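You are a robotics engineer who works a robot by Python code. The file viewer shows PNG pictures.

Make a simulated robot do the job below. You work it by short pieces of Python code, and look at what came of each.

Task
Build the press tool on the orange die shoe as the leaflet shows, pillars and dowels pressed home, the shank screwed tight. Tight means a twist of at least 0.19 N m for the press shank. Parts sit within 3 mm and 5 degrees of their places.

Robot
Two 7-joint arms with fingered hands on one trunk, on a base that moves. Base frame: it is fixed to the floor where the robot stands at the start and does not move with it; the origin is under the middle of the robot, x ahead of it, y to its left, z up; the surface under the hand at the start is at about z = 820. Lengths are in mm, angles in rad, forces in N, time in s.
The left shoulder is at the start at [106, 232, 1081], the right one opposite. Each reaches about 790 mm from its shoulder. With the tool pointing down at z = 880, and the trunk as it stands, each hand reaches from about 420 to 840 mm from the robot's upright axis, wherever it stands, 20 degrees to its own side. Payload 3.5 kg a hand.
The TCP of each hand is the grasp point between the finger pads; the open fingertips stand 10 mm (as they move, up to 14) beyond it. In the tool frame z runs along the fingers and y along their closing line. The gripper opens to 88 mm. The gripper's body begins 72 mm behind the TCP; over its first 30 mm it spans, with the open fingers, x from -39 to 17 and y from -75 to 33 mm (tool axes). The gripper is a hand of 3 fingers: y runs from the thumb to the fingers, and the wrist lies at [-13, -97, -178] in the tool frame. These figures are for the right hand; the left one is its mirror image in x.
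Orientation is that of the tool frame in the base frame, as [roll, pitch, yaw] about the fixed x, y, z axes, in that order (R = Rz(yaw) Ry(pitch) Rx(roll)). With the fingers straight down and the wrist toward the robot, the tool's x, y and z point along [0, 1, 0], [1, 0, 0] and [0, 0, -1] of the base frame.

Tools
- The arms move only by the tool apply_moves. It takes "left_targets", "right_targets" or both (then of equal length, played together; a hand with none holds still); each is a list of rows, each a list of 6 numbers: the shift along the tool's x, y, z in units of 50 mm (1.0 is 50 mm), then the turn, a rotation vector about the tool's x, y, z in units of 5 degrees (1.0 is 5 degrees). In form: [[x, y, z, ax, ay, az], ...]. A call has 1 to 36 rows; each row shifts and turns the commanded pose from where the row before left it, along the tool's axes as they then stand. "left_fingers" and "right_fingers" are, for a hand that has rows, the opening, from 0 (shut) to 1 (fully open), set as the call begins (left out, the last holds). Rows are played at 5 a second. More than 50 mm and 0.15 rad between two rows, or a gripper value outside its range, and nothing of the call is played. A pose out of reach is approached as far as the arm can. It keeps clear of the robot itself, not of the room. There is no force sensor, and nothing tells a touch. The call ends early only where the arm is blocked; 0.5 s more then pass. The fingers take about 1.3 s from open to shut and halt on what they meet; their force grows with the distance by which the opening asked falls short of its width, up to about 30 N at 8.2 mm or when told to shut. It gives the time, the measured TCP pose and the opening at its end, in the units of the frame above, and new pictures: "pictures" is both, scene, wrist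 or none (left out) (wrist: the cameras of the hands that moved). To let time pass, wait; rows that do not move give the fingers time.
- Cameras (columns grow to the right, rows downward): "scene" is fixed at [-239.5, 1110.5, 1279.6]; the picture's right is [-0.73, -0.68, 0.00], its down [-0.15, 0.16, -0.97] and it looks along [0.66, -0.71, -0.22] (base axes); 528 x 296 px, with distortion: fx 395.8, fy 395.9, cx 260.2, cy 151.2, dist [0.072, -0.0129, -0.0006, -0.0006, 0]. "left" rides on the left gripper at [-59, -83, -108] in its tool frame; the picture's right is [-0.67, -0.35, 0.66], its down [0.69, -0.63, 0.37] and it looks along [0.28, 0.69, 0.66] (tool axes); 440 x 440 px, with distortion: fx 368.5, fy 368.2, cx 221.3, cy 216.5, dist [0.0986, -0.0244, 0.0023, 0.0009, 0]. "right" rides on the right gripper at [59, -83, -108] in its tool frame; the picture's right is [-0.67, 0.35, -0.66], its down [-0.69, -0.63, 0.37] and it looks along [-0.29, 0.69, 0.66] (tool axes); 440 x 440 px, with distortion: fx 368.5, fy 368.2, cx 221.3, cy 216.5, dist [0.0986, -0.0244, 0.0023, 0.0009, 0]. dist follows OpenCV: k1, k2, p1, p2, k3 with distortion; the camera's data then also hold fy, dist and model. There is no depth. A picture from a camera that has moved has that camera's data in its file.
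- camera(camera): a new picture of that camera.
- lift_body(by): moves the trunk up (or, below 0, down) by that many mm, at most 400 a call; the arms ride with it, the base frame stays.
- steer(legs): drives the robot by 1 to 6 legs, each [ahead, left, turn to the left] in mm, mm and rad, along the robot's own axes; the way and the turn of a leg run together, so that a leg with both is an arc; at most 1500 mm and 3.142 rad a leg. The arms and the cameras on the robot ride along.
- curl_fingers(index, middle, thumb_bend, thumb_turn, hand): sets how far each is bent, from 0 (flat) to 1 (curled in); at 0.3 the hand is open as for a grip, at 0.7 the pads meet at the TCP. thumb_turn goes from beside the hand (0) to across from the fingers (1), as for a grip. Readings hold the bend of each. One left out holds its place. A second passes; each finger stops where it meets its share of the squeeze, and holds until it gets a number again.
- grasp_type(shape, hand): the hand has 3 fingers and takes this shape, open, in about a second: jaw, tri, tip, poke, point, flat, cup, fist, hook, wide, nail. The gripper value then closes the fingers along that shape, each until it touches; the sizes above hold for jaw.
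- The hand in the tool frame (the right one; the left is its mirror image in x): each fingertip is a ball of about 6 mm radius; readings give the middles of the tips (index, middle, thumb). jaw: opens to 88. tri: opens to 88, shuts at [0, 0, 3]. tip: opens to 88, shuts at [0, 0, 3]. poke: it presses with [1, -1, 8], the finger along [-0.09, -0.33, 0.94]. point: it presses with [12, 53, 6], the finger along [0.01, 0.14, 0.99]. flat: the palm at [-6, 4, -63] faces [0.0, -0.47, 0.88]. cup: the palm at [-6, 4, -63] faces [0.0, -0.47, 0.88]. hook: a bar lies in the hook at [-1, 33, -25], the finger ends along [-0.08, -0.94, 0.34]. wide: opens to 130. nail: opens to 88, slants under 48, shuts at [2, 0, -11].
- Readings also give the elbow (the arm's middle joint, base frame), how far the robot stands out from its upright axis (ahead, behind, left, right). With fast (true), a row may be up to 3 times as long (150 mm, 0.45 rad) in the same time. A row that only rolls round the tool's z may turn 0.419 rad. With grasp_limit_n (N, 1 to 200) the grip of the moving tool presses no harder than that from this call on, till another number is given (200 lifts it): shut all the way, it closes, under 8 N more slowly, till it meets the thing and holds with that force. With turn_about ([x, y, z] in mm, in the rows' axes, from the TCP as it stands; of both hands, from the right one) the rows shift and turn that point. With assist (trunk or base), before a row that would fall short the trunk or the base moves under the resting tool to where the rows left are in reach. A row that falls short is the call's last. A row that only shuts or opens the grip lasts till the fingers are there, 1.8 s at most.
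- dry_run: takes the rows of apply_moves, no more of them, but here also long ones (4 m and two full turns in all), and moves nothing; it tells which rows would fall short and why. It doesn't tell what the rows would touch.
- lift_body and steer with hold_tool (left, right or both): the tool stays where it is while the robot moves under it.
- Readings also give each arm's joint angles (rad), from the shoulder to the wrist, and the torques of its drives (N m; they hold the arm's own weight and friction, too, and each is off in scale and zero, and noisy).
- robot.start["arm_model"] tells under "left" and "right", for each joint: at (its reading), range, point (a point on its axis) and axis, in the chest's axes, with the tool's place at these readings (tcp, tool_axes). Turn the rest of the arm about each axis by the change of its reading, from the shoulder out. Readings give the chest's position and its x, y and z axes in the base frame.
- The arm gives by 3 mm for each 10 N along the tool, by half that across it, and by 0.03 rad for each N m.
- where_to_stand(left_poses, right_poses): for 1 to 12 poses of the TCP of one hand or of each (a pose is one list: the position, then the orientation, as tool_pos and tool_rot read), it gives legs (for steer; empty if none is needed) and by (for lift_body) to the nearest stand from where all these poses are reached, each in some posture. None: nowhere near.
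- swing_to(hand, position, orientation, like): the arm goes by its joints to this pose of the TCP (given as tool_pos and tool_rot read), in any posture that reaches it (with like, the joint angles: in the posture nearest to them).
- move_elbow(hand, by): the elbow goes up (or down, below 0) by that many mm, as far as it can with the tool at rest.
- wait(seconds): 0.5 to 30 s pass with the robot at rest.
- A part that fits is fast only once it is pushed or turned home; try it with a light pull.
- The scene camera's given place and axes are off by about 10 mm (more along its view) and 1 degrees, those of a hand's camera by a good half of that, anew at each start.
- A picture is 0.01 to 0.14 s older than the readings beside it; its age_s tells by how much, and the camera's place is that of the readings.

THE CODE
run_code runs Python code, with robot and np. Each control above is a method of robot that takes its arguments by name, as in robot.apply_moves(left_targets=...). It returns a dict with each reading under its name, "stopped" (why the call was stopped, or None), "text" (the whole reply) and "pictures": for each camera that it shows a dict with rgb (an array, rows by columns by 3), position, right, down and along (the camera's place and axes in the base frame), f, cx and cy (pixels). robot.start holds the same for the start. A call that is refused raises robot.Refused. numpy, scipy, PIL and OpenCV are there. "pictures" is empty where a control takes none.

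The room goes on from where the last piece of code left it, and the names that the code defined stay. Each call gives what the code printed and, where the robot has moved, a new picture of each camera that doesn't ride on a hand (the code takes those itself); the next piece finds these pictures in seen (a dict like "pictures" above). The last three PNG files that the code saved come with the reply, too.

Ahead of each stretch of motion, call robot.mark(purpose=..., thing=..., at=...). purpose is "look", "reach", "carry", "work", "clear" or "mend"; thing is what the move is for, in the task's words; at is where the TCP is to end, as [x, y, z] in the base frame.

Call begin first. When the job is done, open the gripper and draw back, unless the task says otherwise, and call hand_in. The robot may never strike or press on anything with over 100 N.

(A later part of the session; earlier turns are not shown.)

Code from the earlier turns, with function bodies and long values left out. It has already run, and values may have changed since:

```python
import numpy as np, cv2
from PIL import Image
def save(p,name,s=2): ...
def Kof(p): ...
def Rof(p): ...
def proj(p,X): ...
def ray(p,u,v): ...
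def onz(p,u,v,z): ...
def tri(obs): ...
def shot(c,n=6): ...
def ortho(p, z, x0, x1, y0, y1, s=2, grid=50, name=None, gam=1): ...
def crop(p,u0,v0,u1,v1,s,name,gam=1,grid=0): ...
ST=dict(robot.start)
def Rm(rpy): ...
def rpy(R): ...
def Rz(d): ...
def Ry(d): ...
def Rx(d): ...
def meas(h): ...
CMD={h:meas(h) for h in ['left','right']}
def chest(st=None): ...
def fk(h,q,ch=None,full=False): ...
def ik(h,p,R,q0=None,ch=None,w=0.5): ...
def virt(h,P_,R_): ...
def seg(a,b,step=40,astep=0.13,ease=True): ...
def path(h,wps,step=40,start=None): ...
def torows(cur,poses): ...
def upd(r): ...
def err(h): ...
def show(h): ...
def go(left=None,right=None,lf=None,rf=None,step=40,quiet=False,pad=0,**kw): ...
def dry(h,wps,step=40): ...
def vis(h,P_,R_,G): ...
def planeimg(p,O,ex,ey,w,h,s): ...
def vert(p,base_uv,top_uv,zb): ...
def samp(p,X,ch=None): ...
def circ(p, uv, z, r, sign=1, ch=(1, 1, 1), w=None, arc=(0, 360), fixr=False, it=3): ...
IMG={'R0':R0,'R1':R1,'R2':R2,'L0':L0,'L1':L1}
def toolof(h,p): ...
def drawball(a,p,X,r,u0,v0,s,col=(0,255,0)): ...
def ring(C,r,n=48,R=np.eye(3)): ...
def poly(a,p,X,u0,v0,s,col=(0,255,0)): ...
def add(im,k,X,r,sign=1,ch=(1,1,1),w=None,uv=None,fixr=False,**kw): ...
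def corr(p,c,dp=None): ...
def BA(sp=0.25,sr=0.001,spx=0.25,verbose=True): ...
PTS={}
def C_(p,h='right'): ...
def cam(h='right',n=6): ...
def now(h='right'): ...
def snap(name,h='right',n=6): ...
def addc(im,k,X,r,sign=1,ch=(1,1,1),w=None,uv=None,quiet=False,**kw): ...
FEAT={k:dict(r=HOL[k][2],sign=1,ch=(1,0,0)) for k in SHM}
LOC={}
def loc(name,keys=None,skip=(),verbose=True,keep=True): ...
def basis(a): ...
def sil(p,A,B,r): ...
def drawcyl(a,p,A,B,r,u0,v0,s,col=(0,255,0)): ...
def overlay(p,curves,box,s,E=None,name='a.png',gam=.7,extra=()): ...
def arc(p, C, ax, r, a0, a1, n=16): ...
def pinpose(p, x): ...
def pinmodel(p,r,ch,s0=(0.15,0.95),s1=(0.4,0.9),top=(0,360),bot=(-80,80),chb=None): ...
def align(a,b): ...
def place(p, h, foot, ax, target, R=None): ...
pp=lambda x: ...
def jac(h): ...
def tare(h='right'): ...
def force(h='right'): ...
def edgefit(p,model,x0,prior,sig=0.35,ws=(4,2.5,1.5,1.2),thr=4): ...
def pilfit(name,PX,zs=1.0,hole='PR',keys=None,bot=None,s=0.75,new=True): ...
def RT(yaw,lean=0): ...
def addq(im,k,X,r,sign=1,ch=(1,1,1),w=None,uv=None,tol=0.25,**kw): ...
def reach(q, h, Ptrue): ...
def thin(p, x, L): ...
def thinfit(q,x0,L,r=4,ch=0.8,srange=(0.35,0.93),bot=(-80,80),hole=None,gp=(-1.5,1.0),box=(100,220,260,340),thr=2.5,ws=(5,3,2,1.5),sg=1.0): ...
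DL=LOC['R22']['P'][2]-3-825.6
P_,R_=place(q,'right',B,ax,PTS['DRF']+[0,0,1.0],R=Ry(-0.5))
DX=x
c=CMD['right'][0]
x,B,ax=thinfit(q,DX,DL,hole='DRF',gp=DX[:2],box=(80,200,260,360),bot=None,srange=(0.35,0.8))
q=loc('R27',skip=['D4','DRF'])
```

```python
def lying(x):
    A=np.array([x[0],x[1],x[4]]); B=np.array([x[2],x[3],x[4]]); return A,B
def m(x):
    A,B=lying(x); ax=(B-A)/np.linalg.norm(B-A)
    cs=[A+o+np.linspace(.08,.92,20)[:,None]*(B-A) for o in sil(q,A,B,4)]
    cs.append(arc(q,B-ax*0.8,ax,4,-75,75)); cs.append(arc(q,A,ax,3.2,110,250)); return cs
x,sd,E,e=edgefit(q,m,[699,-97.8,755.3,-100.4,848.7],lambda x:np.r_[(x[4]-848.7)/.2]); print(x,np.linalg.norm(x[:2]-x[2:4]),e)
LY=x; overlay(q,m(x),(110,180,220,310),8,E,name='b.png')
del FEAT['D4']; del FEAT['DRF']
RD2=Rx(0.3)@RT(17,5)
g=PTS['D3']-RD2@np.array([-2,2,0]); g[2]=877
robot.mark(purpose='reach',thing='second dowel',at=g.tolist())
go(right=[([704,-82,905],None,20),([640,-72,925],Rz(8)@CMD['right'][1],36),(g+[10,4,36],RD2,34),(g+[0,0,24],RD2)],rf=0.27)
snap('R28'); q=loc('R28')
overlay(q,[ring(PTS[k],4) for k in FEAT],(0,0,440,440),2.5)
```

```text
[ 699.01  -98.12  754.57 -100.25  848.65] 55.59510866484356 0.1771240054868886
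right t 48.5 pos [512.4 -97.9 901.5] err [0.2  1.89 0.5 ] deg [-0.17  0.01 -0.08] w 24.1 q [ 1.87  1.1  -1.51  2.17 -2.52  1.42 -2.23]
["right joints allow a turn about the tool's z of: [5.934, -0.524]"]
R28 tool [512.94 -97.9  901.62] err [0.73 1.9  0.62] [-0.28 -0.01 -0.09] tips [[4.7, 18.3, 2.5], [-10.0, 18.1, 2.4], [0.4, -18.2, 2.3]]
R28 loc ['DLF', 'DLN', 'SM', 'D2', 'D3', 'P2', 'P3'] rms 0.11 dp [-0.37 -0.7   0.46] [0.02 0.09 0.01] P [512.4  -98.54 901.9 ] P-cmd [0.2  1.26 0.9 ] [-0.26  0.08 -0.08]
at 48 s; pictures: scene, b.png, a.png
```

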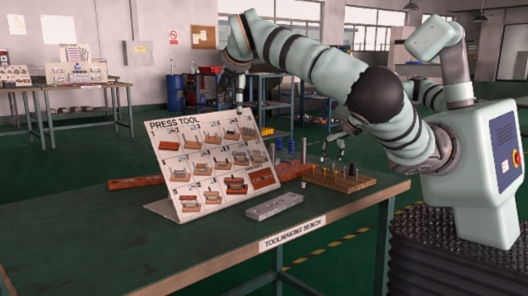

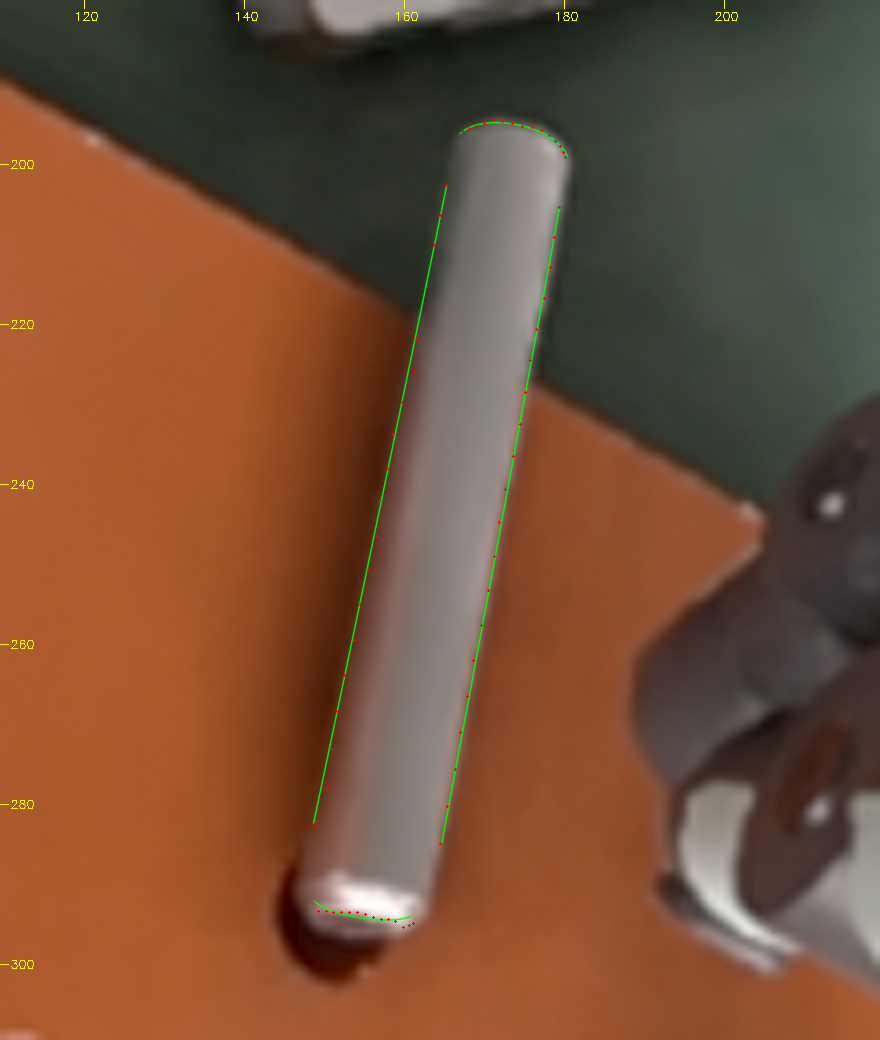

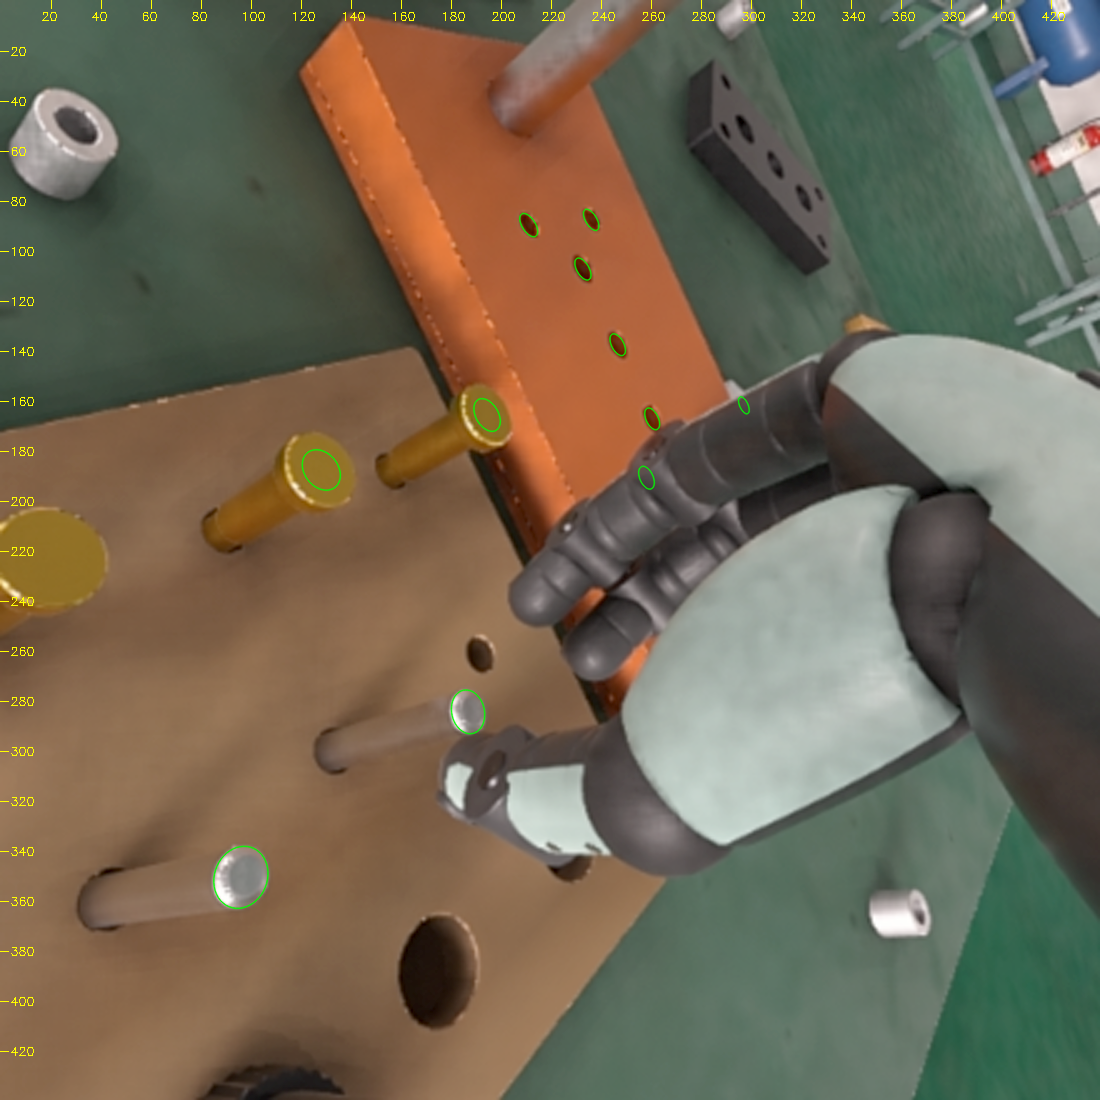

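```python
g=PTS['D3']-q['R']@np.array([-2,1.5,0]); g[2]=877
go(right=[(reach(q,'right',g),None)],step=13,quiet=True)
go(right=[(CMD['right'][0],None)],rf=0.02,grasp_limit_n=9,pad=3)
snap('R29'); q=loc('R29',skip=['D3']); print(ST['right_bend'])
overlay(q,[ring(PTS['D3'],4),ring(PTS['D3']*[1,1,0]+[0,0,837],4)],(100,200,300,350),6)
```

```text
["right joints allow a turn about the tool's z of: [5.934, -0.698]"]
right t 51.5 pos [511.2 -98.9 875.8] err [-1.28  2.   -0.3 ] deg [-0.2   0.13 -0.09] w 2.8 q [ 1.82  1.08 -1.54  2.17 -2.58  1.4  -2.18]
["right joints allow a turn about the tool's z of: [5.934, -0.698]"]
R29 tool [ 511.67 -100.15  876.56] err [-0.81  0.75  0.46] [-0.18  0.16 -0.17] tips [[5.7, 3.9, 2.3], [-9.0, 5.6, 2.7], [0.3, -6.9, 2.1]]
R29 loc ['DLF', 'DLN', 'SL', 'SM', 'SR', 'D2', 'P2', 'P3'] rms 0.12 dp [ 0.   -0.09 -0.05] [-0.02  0.06  0.09] P [ 511.64 -100.11  876.42] P-cmd [-0.85  0.79  0.32] [-0.21  0.22 -0.07]
[0.71, 0.69, 0.68, 1.0]
at 52 s; pictures: scene, a.png
```

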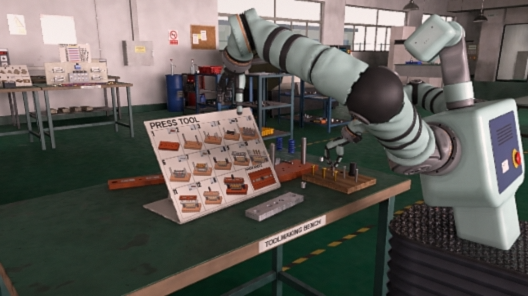

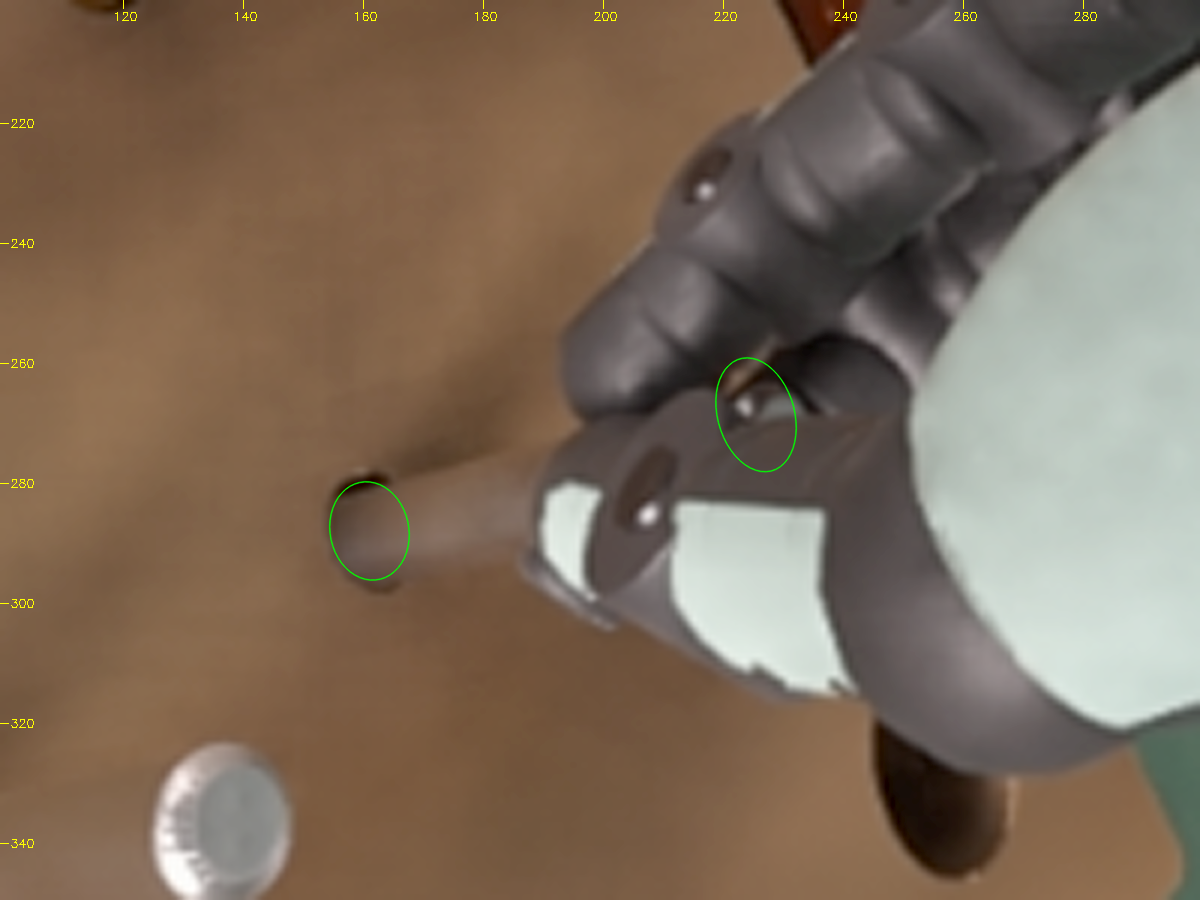

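```python
del FEAT['D3']
robot.mark(purpose='carry',thing='second dowel',at=[661,-95,898])
c=CMD['right'][0]
go(right=[(c+[0,0,14],None,7),(c+[0,0,28],None,15)])
snap('R30'); q=loc('R30'); print(ST['right_bend'])
DL=LOC['R29']['P'][2]-3-826.2
x,B,ax=thinfit(q,[-2,0.5,0.085,0.0],DL,ch=1.0,gp=(-2,0.5))
```

```text
right t 52.8 pos [ 511.9 -101.   904.7] err [-0.58 -0.1   0.6 ] deg [-0.2   0.13 -0.09] w 3.6 q [ 1.87  1.1  -1.51  2.17 -2.5   1.42 -2.23]
["right joints allow a turn about the tool's z of: [5.934, -0.524]"]
R30 tool [511.4  -99.7  904.99] err [-1.08  1.2   0.89] [-0.21  0.21 -0.  ] tips [[4.1, 5.4, 3.1], [-8.9, 6.9, 3.0], [0.4, -8.0, 1.8]]
R30 loc ['DLF', 'DLN', 'SL', 'SM', 'SR', 'D2', 'P2', 'P3'] rms 0.11 dp [ 0.88 -0.17 -0.28] [ 0.01  0.03 -0.1 ] P [ 512.15 -100.03  904.64] P-cmd [-0.33  0.87  0.54] [-0.19  0.24 -0.1 ]
[0.7, 0.7, 0.68, 1.0]
x [-2.37 -0.  ] [0.028, 0.042] e 0.11 n 45 B [ 515.4  -104.56  854.74] tilt [-3.03  2.45]
at 53 s; pictures: scene, a.png
```

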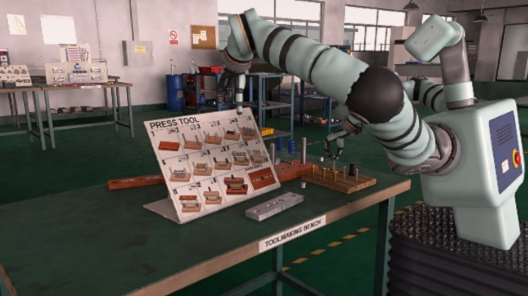

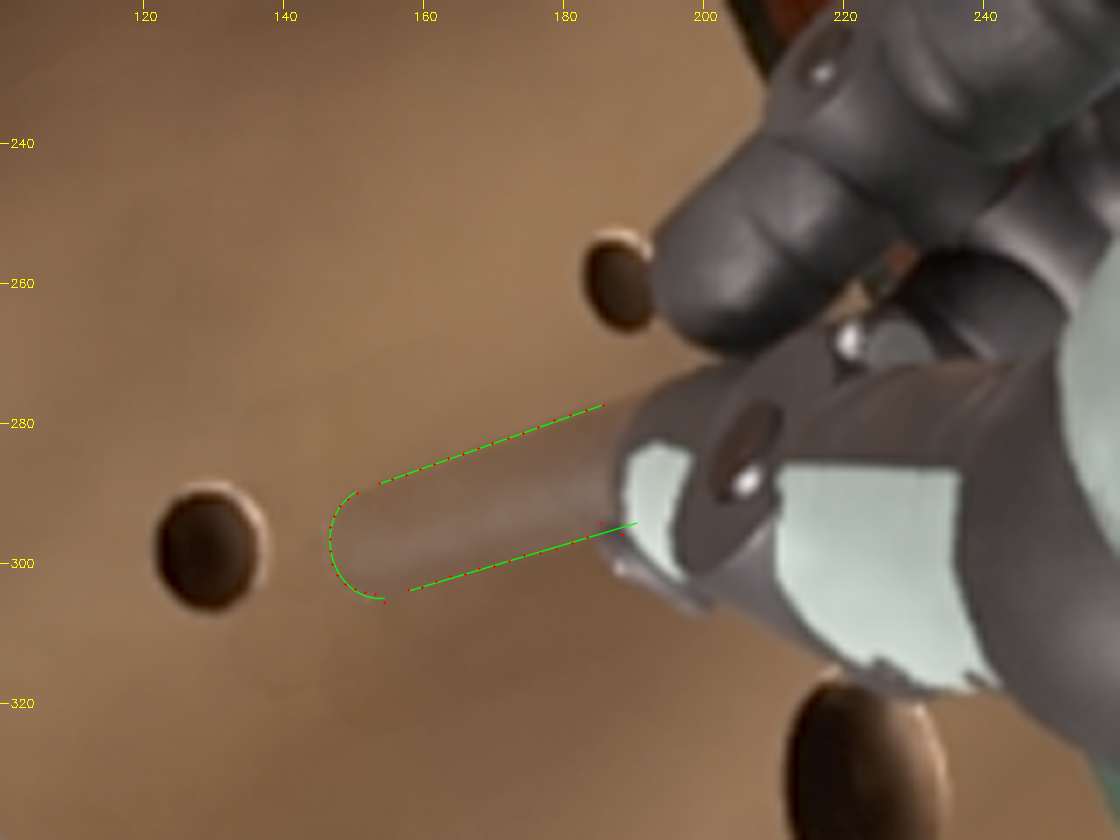

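```python
DX=x
P_,R_=place(q,'right',B,ax,PTS['DRN']+[0,0,3])
go(right=[(P_+[-12,3,9],R_,36),(P_,R_,8)])
snap('R31'); q=loc('R31',skip=['DRN'])
x,B,ax=thinfit(q,DX,DL,ch=1.0,hole='DRN',gp=DX[:2],box=(90,220,250,340))
```

```text
right t 54.5 pos [661.  -91.8 897.9] err [0.09 1.38 0.66] deg [-0.14  0.02 -0.03] w 2.8 q [ 1.81  0.86 -1.47  1.45 -2.18  1.17 -2.65]
["right joints allow a turn about the tool's z of: [1.745, -0.175]"]
R31 tool [659.67 -92.52 898.21] err [-1.24  0.66  0.97] [-0.29  0.15  0.01] tips [[4.1, 5.4, 3.1], [-9.7, 5.8, 2.7], [0.4, -8.0, 1.8]]
R31 loc ['DLF', 'DLN', 'SL', 'SM', 'SR'] rms 0.06 dp [ 1.02  0.05 -0.53] [ 0.03 -0.02 -0.03] P [660.71 -92.45 897.7 ] P-cmd [-0.19  0.73  0.46] [-0.26  0.13 -0.02]
x [-2.62 -0.15] [0.035, 0.019] e 0.13 n 45 B [660.24 -95.16 847.57] tilt [1.23 0.05] ('B-hole', array([-0.97, -0.44,  2.9 ]))
at 54 s; pictures: scene, a.png
```

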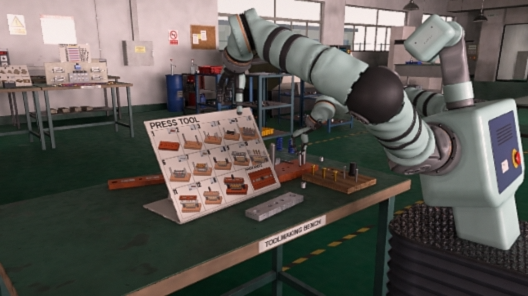

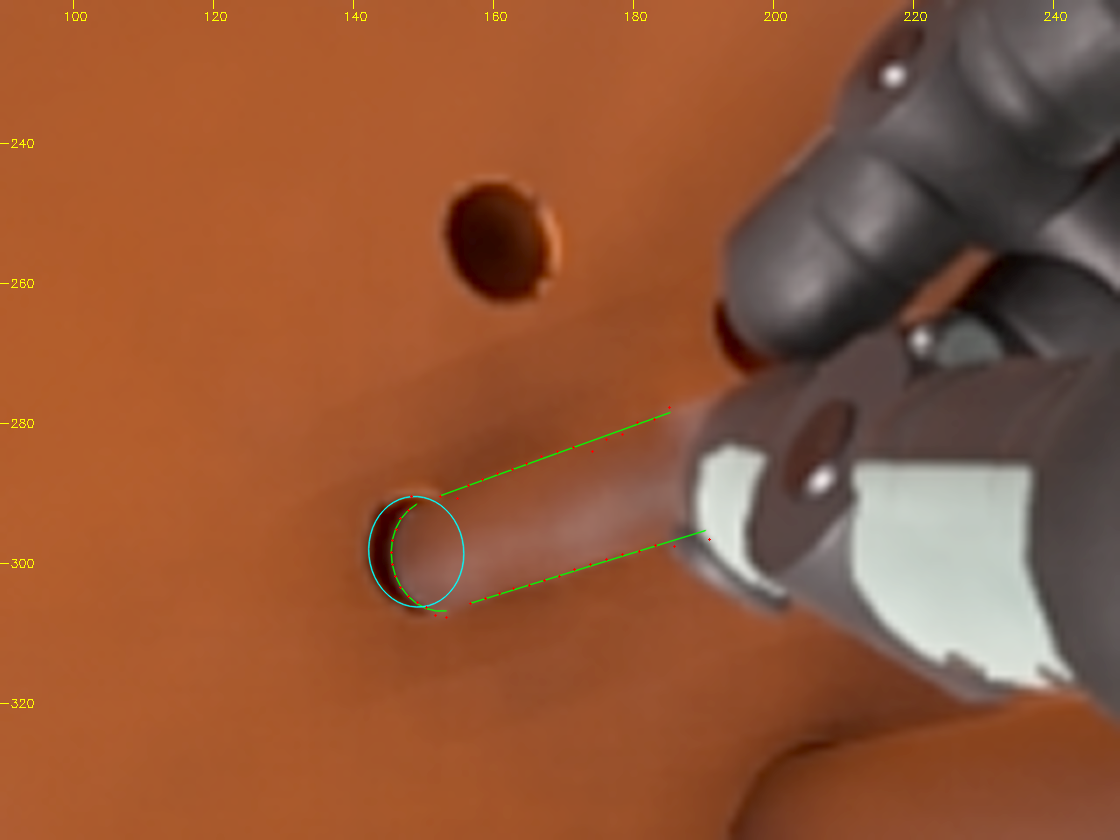

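```python
DX=x
robot.mark(purpose='work',thing='second dowel: press into the die shoe',at=[661,-92,875])
P_,R_=place(q,'right',B,ax,PTS['DRN']+[0,0,0.8],R=Ry(-0.6))
go(right=[(P_,R_)],quiet=True); tare()
snap('R32'); q=loc('R32',skip=['DRN'])
x,B,ax=thinfit(q,DX,DL,ch=1.0,hole='DRN',gp=DX[:2],box=(90,220,250,340),ws=(2.5,2,1.5))
```

```text
["right joints allow a turn about the tool's z of: [1.745, -0.175]"]
R32 tool [660.57 -92.59 895.19] err [-0.78  0.15  0.05] [-0.31 -0.02  0.05] tips [[4.1, 5.4, 3.1], [-9.7, 5.8, 2.7], [0.4, -8.0, 1.8]]
R32 loc ['DLF', 'DLN', 'SL', 'SM', 'SR'] rms 0.03 dp [-0.05 -0.27  0.32] [ 0.   -0.01 -0.03] P [660.51 -92.92 895.53] P-cmd [-0.84 -0.18  0.38] [-0.31 -0.03  0.01]
x [-3.22 -1.09] [0.04, 0.011] e 0.36 n 34 B [659.56 -96.41 845.46] tilt [ 0.98 -0.02] ('B-hole', array([-1.64, -1.69,  0.78]))
at 55 s; pictures: scene, a.png
```

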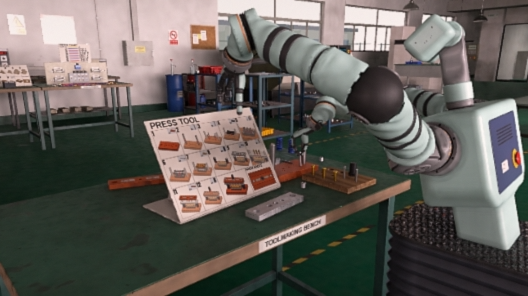

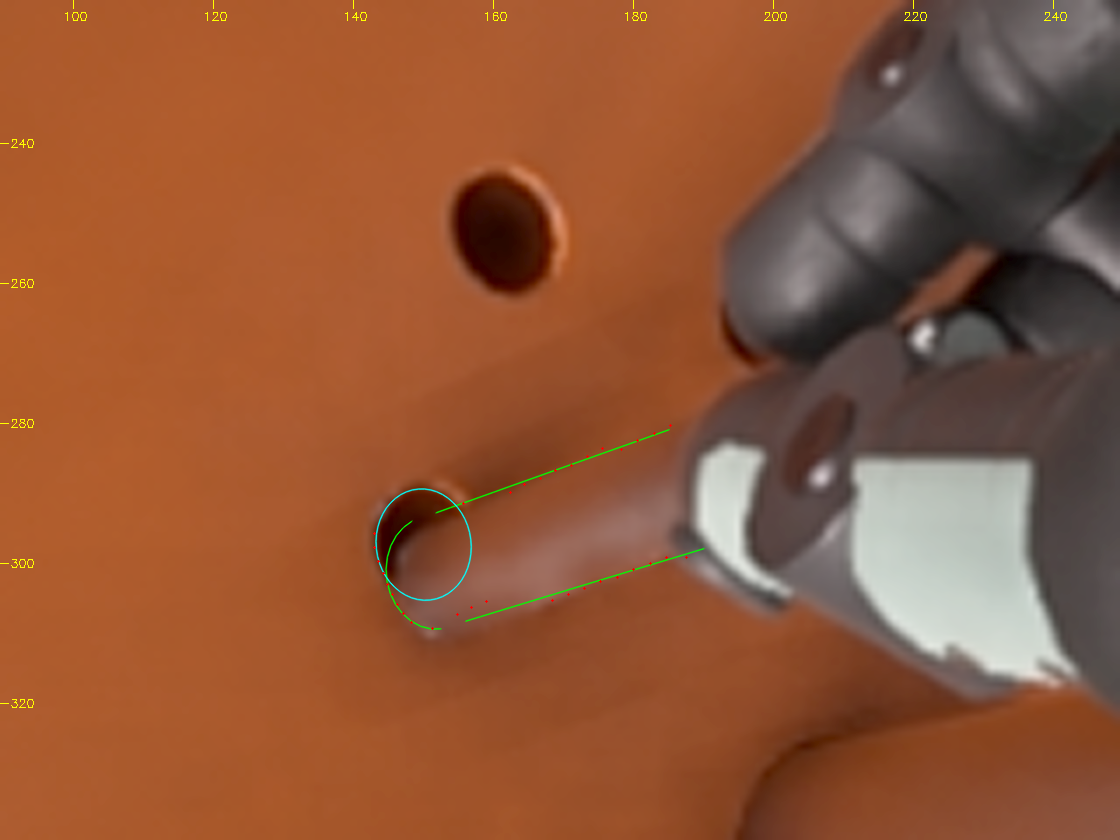

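```python
x,B,ax=thinfit(q,[-2.6,-0.1,-0.01,-0.01],DL,ch=1.0,hole='DRN',gp=DX[:2],box=(90,220,250,340),ws=(3,2,1.5))
def enh(p,box,s=9):
    a=crop(p,*box,s,None).astype(float); mu=a.reshape(-1,3).mean(0); return np.clip((a-mu)*2.2+128,0,255).astype(np.uint8)
Image.fromarray(np.vstack([enh(IMG[n],(130,255,245,320)) for n in ['R31','R32']])).save('b.png')
```

```text
x [-2.46 -0.48] [0.002, -0.005] e 0.17 n 46 B [659.7  -97.41 845.46] tilt [1.25 2.29] ('B-hole', array([-1.5 , -2.69,  0.78]))
at 55 s; pictures: a.png, b.png
```

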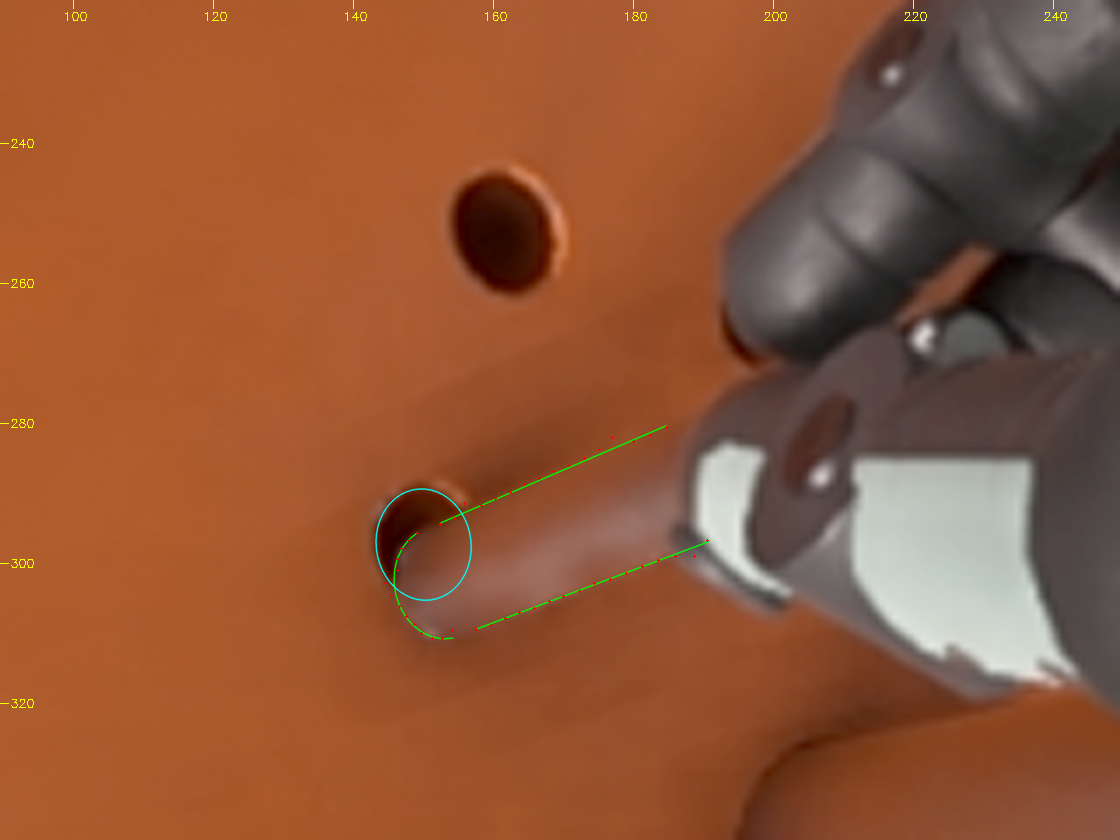

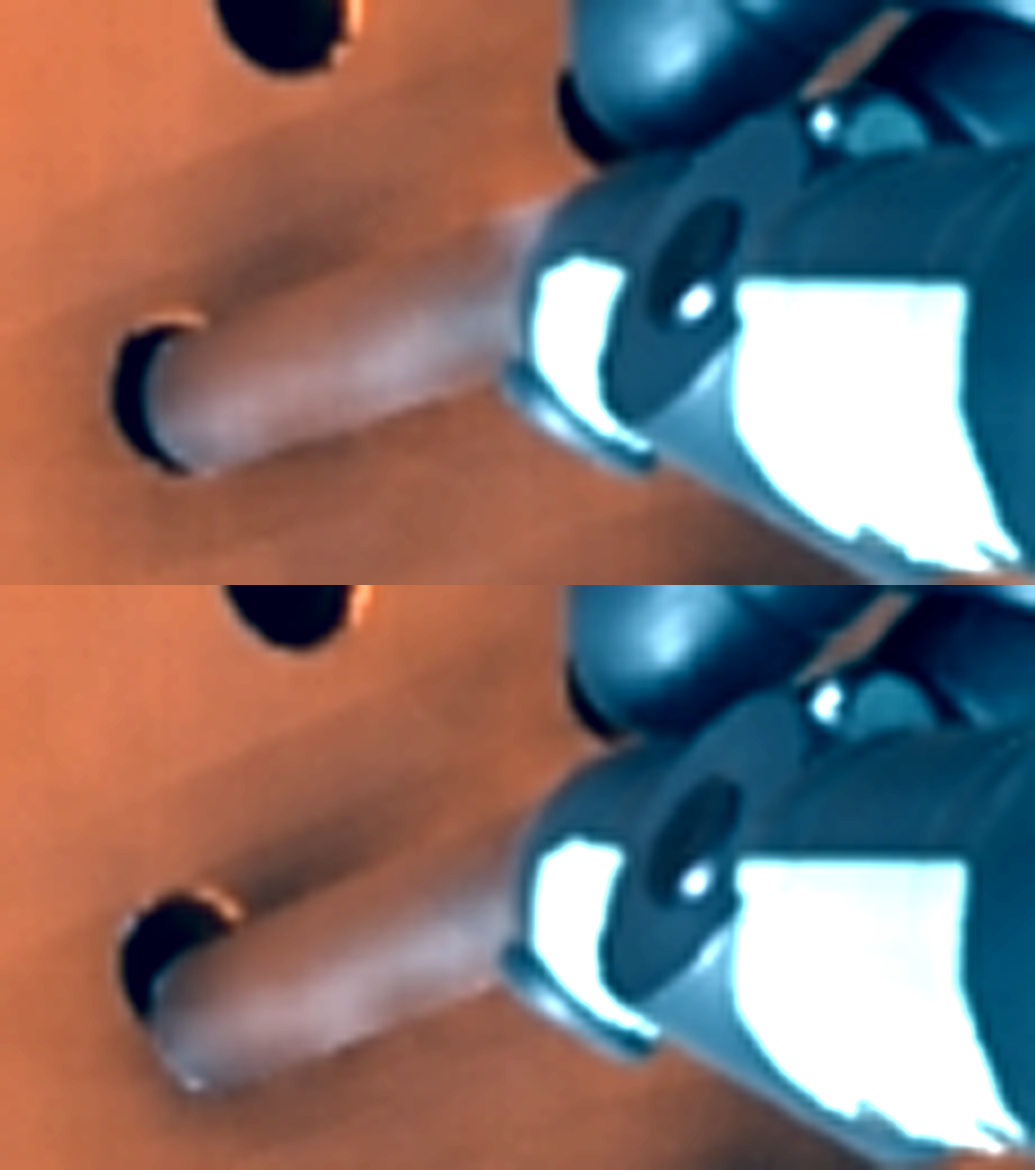

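```python
DX=x
P_,R_=place(q,'right',B,ax,PTS['DRN']+[0,0,1.8],R=Ry(-0.6)@Rx(1.2))
go(right=[(P_,R_)],quiet=True); force()
snap('R33'); q=loc('R33',skip=['DRN'])
x,B,ax=thinfit(q,DX,DL,ch=1.0,hole='DRN',gp=DX[:2],box=(90,220,250,340))
```

```text
["right joints allow a turn about the tool's z of: [1.745, -0.175]"]
force on thing ~ [0.4 0.4 0.7] dtau [ 1.33 -0.02 -0.07  0.23 -0.14 -0.15  0.07]
R33 tool [661.64 -90.1  896.54] err [-0.69  0.99  0.28] [-0.33  0.3  -0.06] tips [[4.1, 5.4, 3.1], [-9.7, 5.8, 2.7], [0.2, -8.2, 3.4]]
R33 loc ['DLF', 'DLN', 'SL', 'SM', 'SR'] rms 0.06 dp [-0.34 -0.63  0.36] [-0.11 -0.01 -0.  ] P [661.33 -90.96 896.99] P-cmd [-1.    0.13  0.72] [-0.44  0.28 -0.06]
x [-2.45 -0.57] [0.003, 0.031] e 0.13 n 43 B [662.29 -94.04 846.83] tilt [-0.99  0.6 ] ('B-hole', array([1.09, 0.68, 2.15]))
at 56 s; pictures: scene, a.png
```

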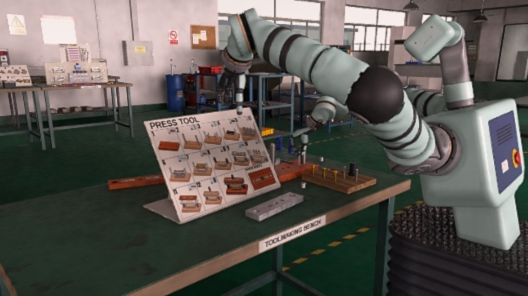

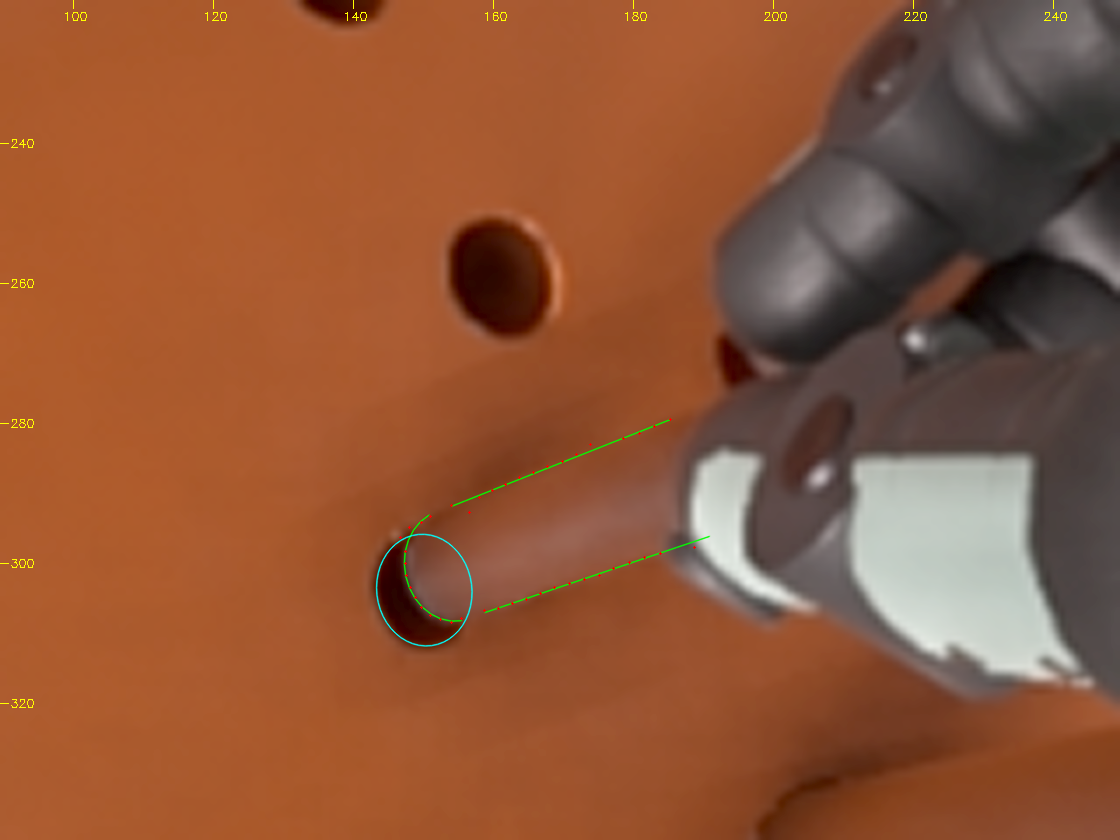

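```python
DX=x; c=CMD['right'][0]
go(right=[(c+[-0.7,-0.6,-1.2],None),(c+[-0.7,-0.6,-4.2],None,1.5)],quiet=True); force()
snap('R34'); q=loc('R34',skip=['DRN'])
x,B,ax=thinfit(q,DX,DL,ch=1.0,hole='DRN',gp=DX[:2],box=(90,220,250,340),bot=None,srange=(0.35,0.88))
```

```text
["right joints allow a turn about the tool's z of: [1.745, -0.175]"]
force on thing ~ [ 0.1  0.2 -0.2] dtau [-0.24  0.16 -0.05  0.34 -0.02 -0.07  0.03]
R34 tool [661.03 -90.81 893.5 ] err [-0.6   0.87  1.43] [-0.39  0.17  0.01] tips [[4.1, 5.4, 3.1], [-10.1, 5.7, 3.9], [-0.1, -8.5, 3.1]]
R34 loc ['DLF', 'DLN', 'SL', 'SM', 'SR'] rms 0.04 dp [ 0.11 -0.06 -0.39] [-0.04  0.02 -0.02] P [661.09 -90.99 893.1 ] P-cmd [-0.54  0.7   1.03] [-0.43  0.19 -0.01]
x [-2.15 -0.25] [-0.001, 0.05] e 0.15 n 31 B [663.26 -93.55 842.96] tilt [-2.19  0.45] ('B-hole', array([ 2.06,  1.17, -1.72]))
at 57 s; pictures: scene, a.png
```

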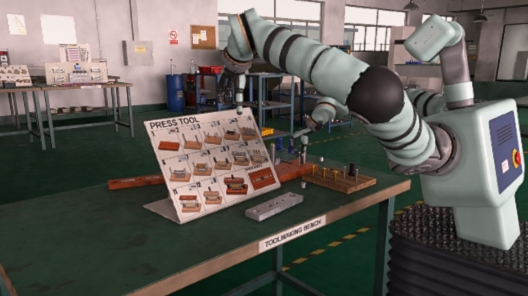

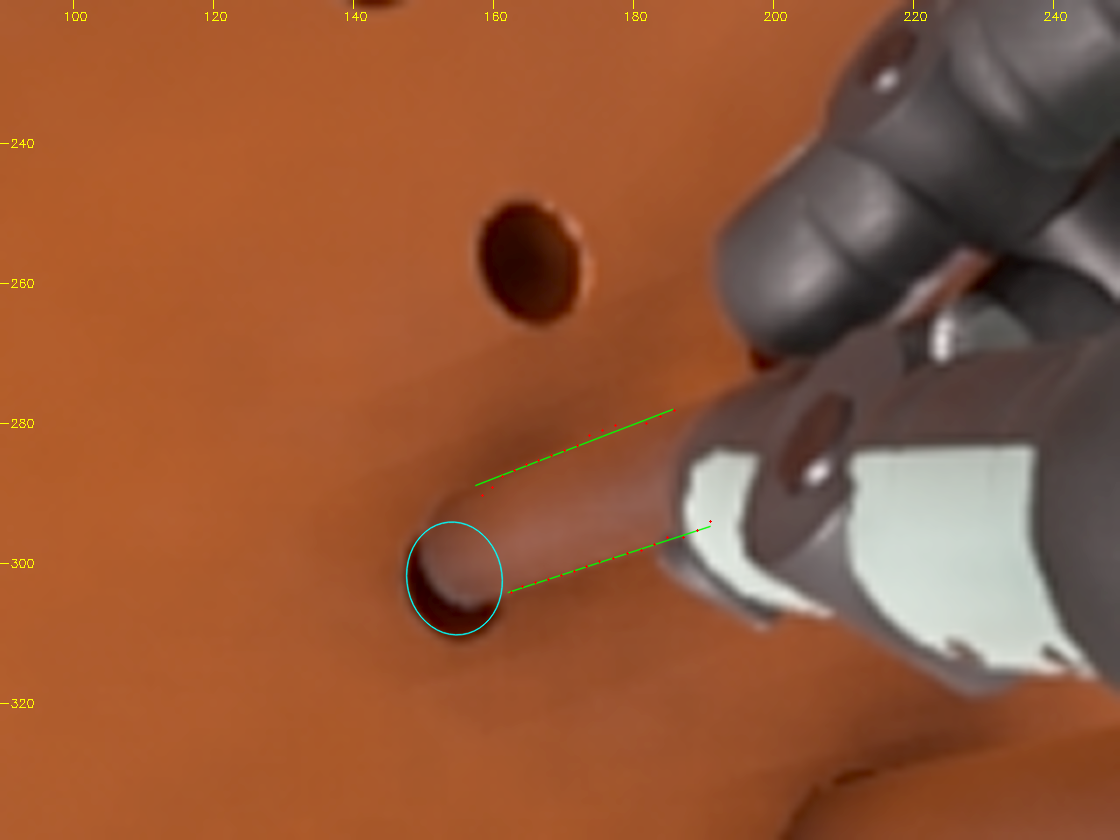

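```python
DL=q['P'][2]-3-844.6; print(DL)
x,B,ax=thinfit(q,x,DL,ch=1.0,hole='DRN',gp=DX[:2],box=(90,220,250,340)); DX=x
c=CMD['right'][0]; d=(PTS['DRN']-B)*[1,1,0]
go(right=[(c+d*0.6+[0,0,0.2],None),(c+d*1.2+[0,0,-0.4],None),(c+d*1.2+[0,0,-1.6],None)],quiet=True); force()
snap('R35'); q=loc('R35',skip=['DRN'])
x,B,ax=thinfit(q,DX,DL,ch=1.0,hole='DRN',gp=DX[:2],box=(90,220,250,340),bot=None,srange=(0.35,0.88))
```

```text
45.496595317679635
x [-1.93 -0.11] [-0.004, 0.041] e 0.18 n 45 B [662.91 -93.57 844.66] tilt [-1.74  0.81] ('B-hole', array([ 1.71,  1.15, -0.02]))
["right joints allow a turn about the tool's z of: [1.745, -0.175]"]
force on thing ~ [-0.3 -0.2 -0.3] dtau [-0.78  0.68 -0.12  0.5   0.03 -0.07  0.02]
R35 tool [658.9  -94.16 890.92] err [-0.68 -1.1   0.45] [-0.45  0.17 -0.01] tips [[4.1, 5.4, 3.1], [-10.1, 5.7, 3.9], [-0.1, -8.5, 3.1]]
R35 loc ['DLF', 'DLN', 'SL', 'SM', 'SR'] rms 0.05 dp [0.22 0.43 0.31] [ 0.02 -0.01  0.01] P [659.15 -93.66 891.23] P-cmd [-0.44 -0.59  0.76] [-0.43  0.17  0.  ]
x [-2.14 -0.23] [0.062, 0.088] e 0.13 n 31 B [662.07 -92.98 842.94] tilt [-3.2  -3.61] ('B-hole', array([ 0.87,  1.74, -1.74]))
at 58 s; pictures: scene, a.png
```

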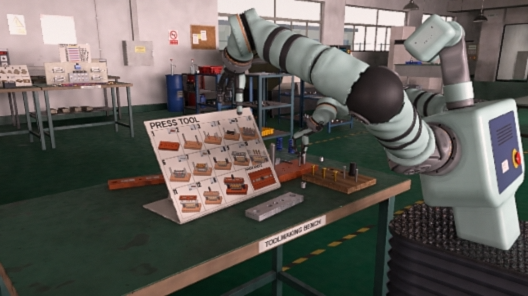

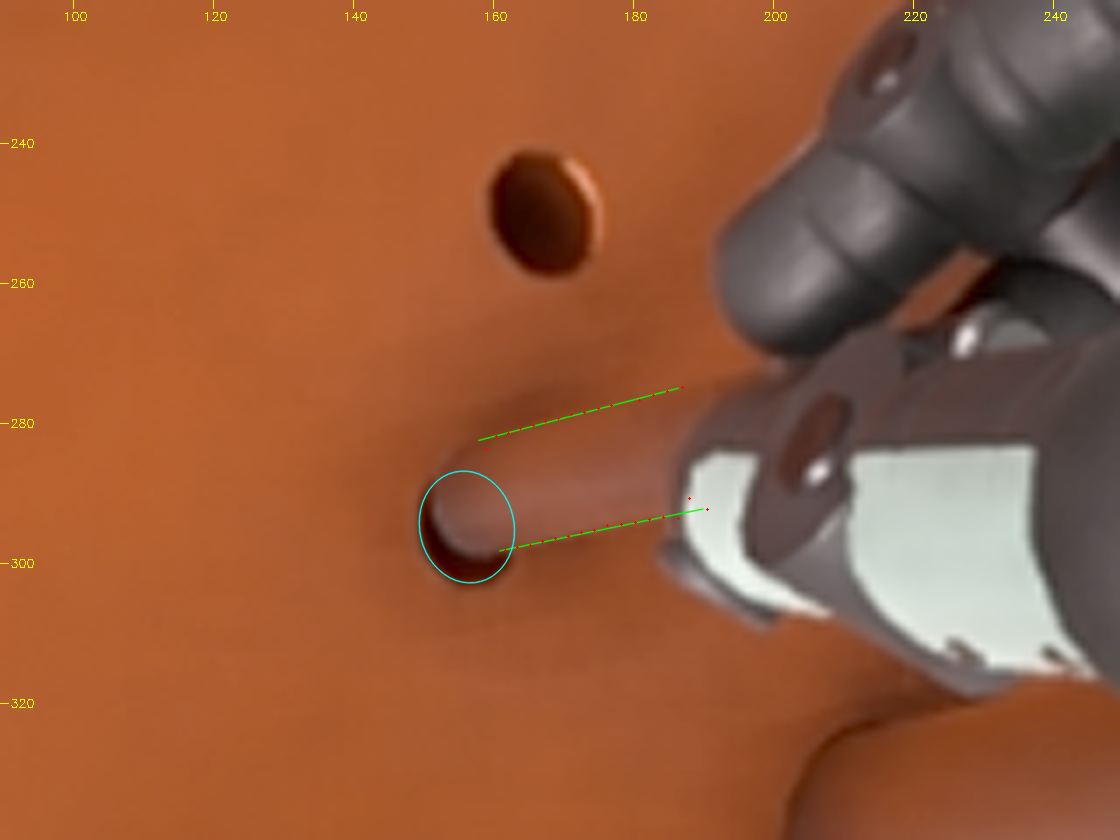

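```python
DL=q['P'][2]-3-844.6; print(DL,ST['right_bend'])
r=upd(robot.curl_fingers(thumb_bend=0.705,hand='right')); print(ST['right_bend'],ST['right_fingertips'],ST['right_gripper_width'])
c=CMD['right'][0]
go(right=[(c+[0.3,0.3,2.5],None)],quiet=True)
snap('R36'); q=loc('R36',skip=['DRN']); print(ST['right_bend'])
x,B,ax=thinfit(q,[-2,1,0.04,0.05],DL,ch=1.0,hole='DRN',gp=(-2.2,1),box=(90,220,250,340),ws=(7,5,3,2,1.5))
```

```text
43.63163091874526 [0.7, 0.7, 0.69, 1.0]
[0.69, 0.68, 0.71, 1.0] [[4.0, 5.7, 3.5], [-10.3, 6.5, 4.1], [-0.6, -6.0, 1.3]] 0.0
["right joints allow a turn about the tool's z of: [1.745, -0.175]"]
R36 tool [659.86 -92.82 892.41] err [-0.02 -0.06 -0.56] [-0.5  0.2  0. ] tips [[4.0, 5.7, 3.5], [-10.3, 6.5, 4.1], [-0.6, -6.0, 1.3]]
R36 loc ['DLF', 'DLN', 'SL', 'SM', 'SR'] rms 0.05 dp [-0.76  0.27  0.73] [0.04 0.02 0.01] P [659.06 -92.46 893.08] P-cmd [-0.82  0.3   0.11] [-0.46  0.22  0.02]
[0.69, 0.68, 0.69, 1.0]
x [-1.68  1.41] [0.057, -0.027] e 0.23 n 45 B [658.59 -92.68 846.53] tilt [ 2.99 -1.36] ('B-hole', array([-2.61,  2.04,  1.85]))
at 59 s; pictures: scene, a.png
```

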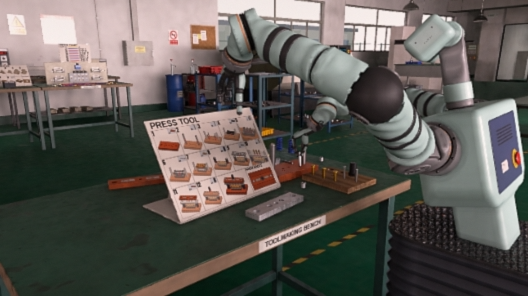

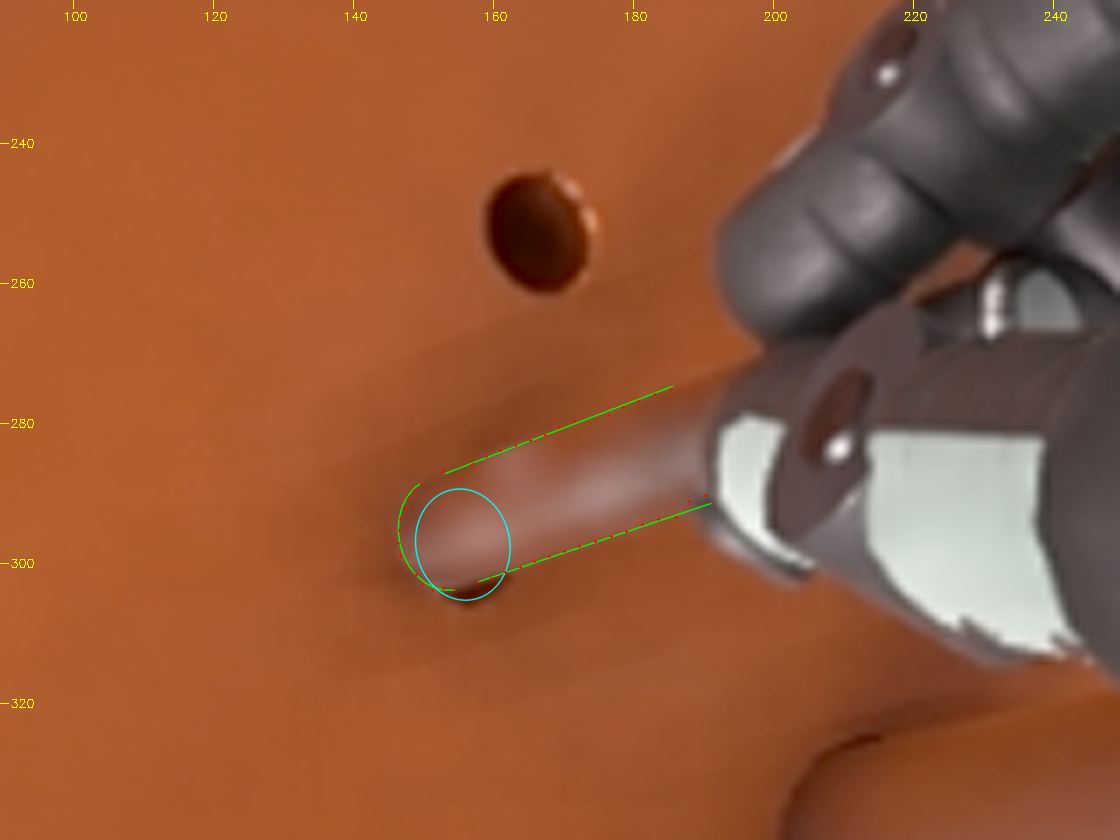

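```python
DX=x
P_,R_=place(q,'right',B,ax,PTS['DRN']+[0.2,0,1.2],R=Ry(-2)@Rx(-0.7))
go(right=[(P_,R_)],quiet=True)
snap('R37'); q=loc('R37',skip=['DRN']); print(ST['right_bend'])
x,B,ax=thinfit(q,DX,DL,ch=1.0,hole='DRN',gp=DX[:2],box=(90,220,250,340))
```

```text
["right joints allow a turn about the tool's z of: [1.745, -0.175]"]
R37 tool [659.05 -94.48 893.79] err [-2.03 -0.24  1.46] [-0.21 -0.11  0.01] tips [[4.0, 5.7, 3.5], [-10.3, 6.5, 4.1], [-0.6, -6.0, 1.3]]
R37 loc ['DLF', 'DLN', 'SL', 'SM', 'SR'] rms 0.08 dp [ 0.88  0.16 -0.7 ] [-0.06  0.    0.  ] P [659.92 -94.43 893.12] P-cmd [-1.15 -0.19  0.79] [-0.27 -0.1   0.01]
[0.69, 0.68, 0.69, 1.0]
x [-1.98  1.39] [0.068, -0.034] e 0.11 n 43 B [660.97 -94.97 846.62] tilt [ 1.25 -1.36] ('B-hole', array([-0.23, -0.25,  1.94]))
at 60 s; pictures: scene, a.png
```

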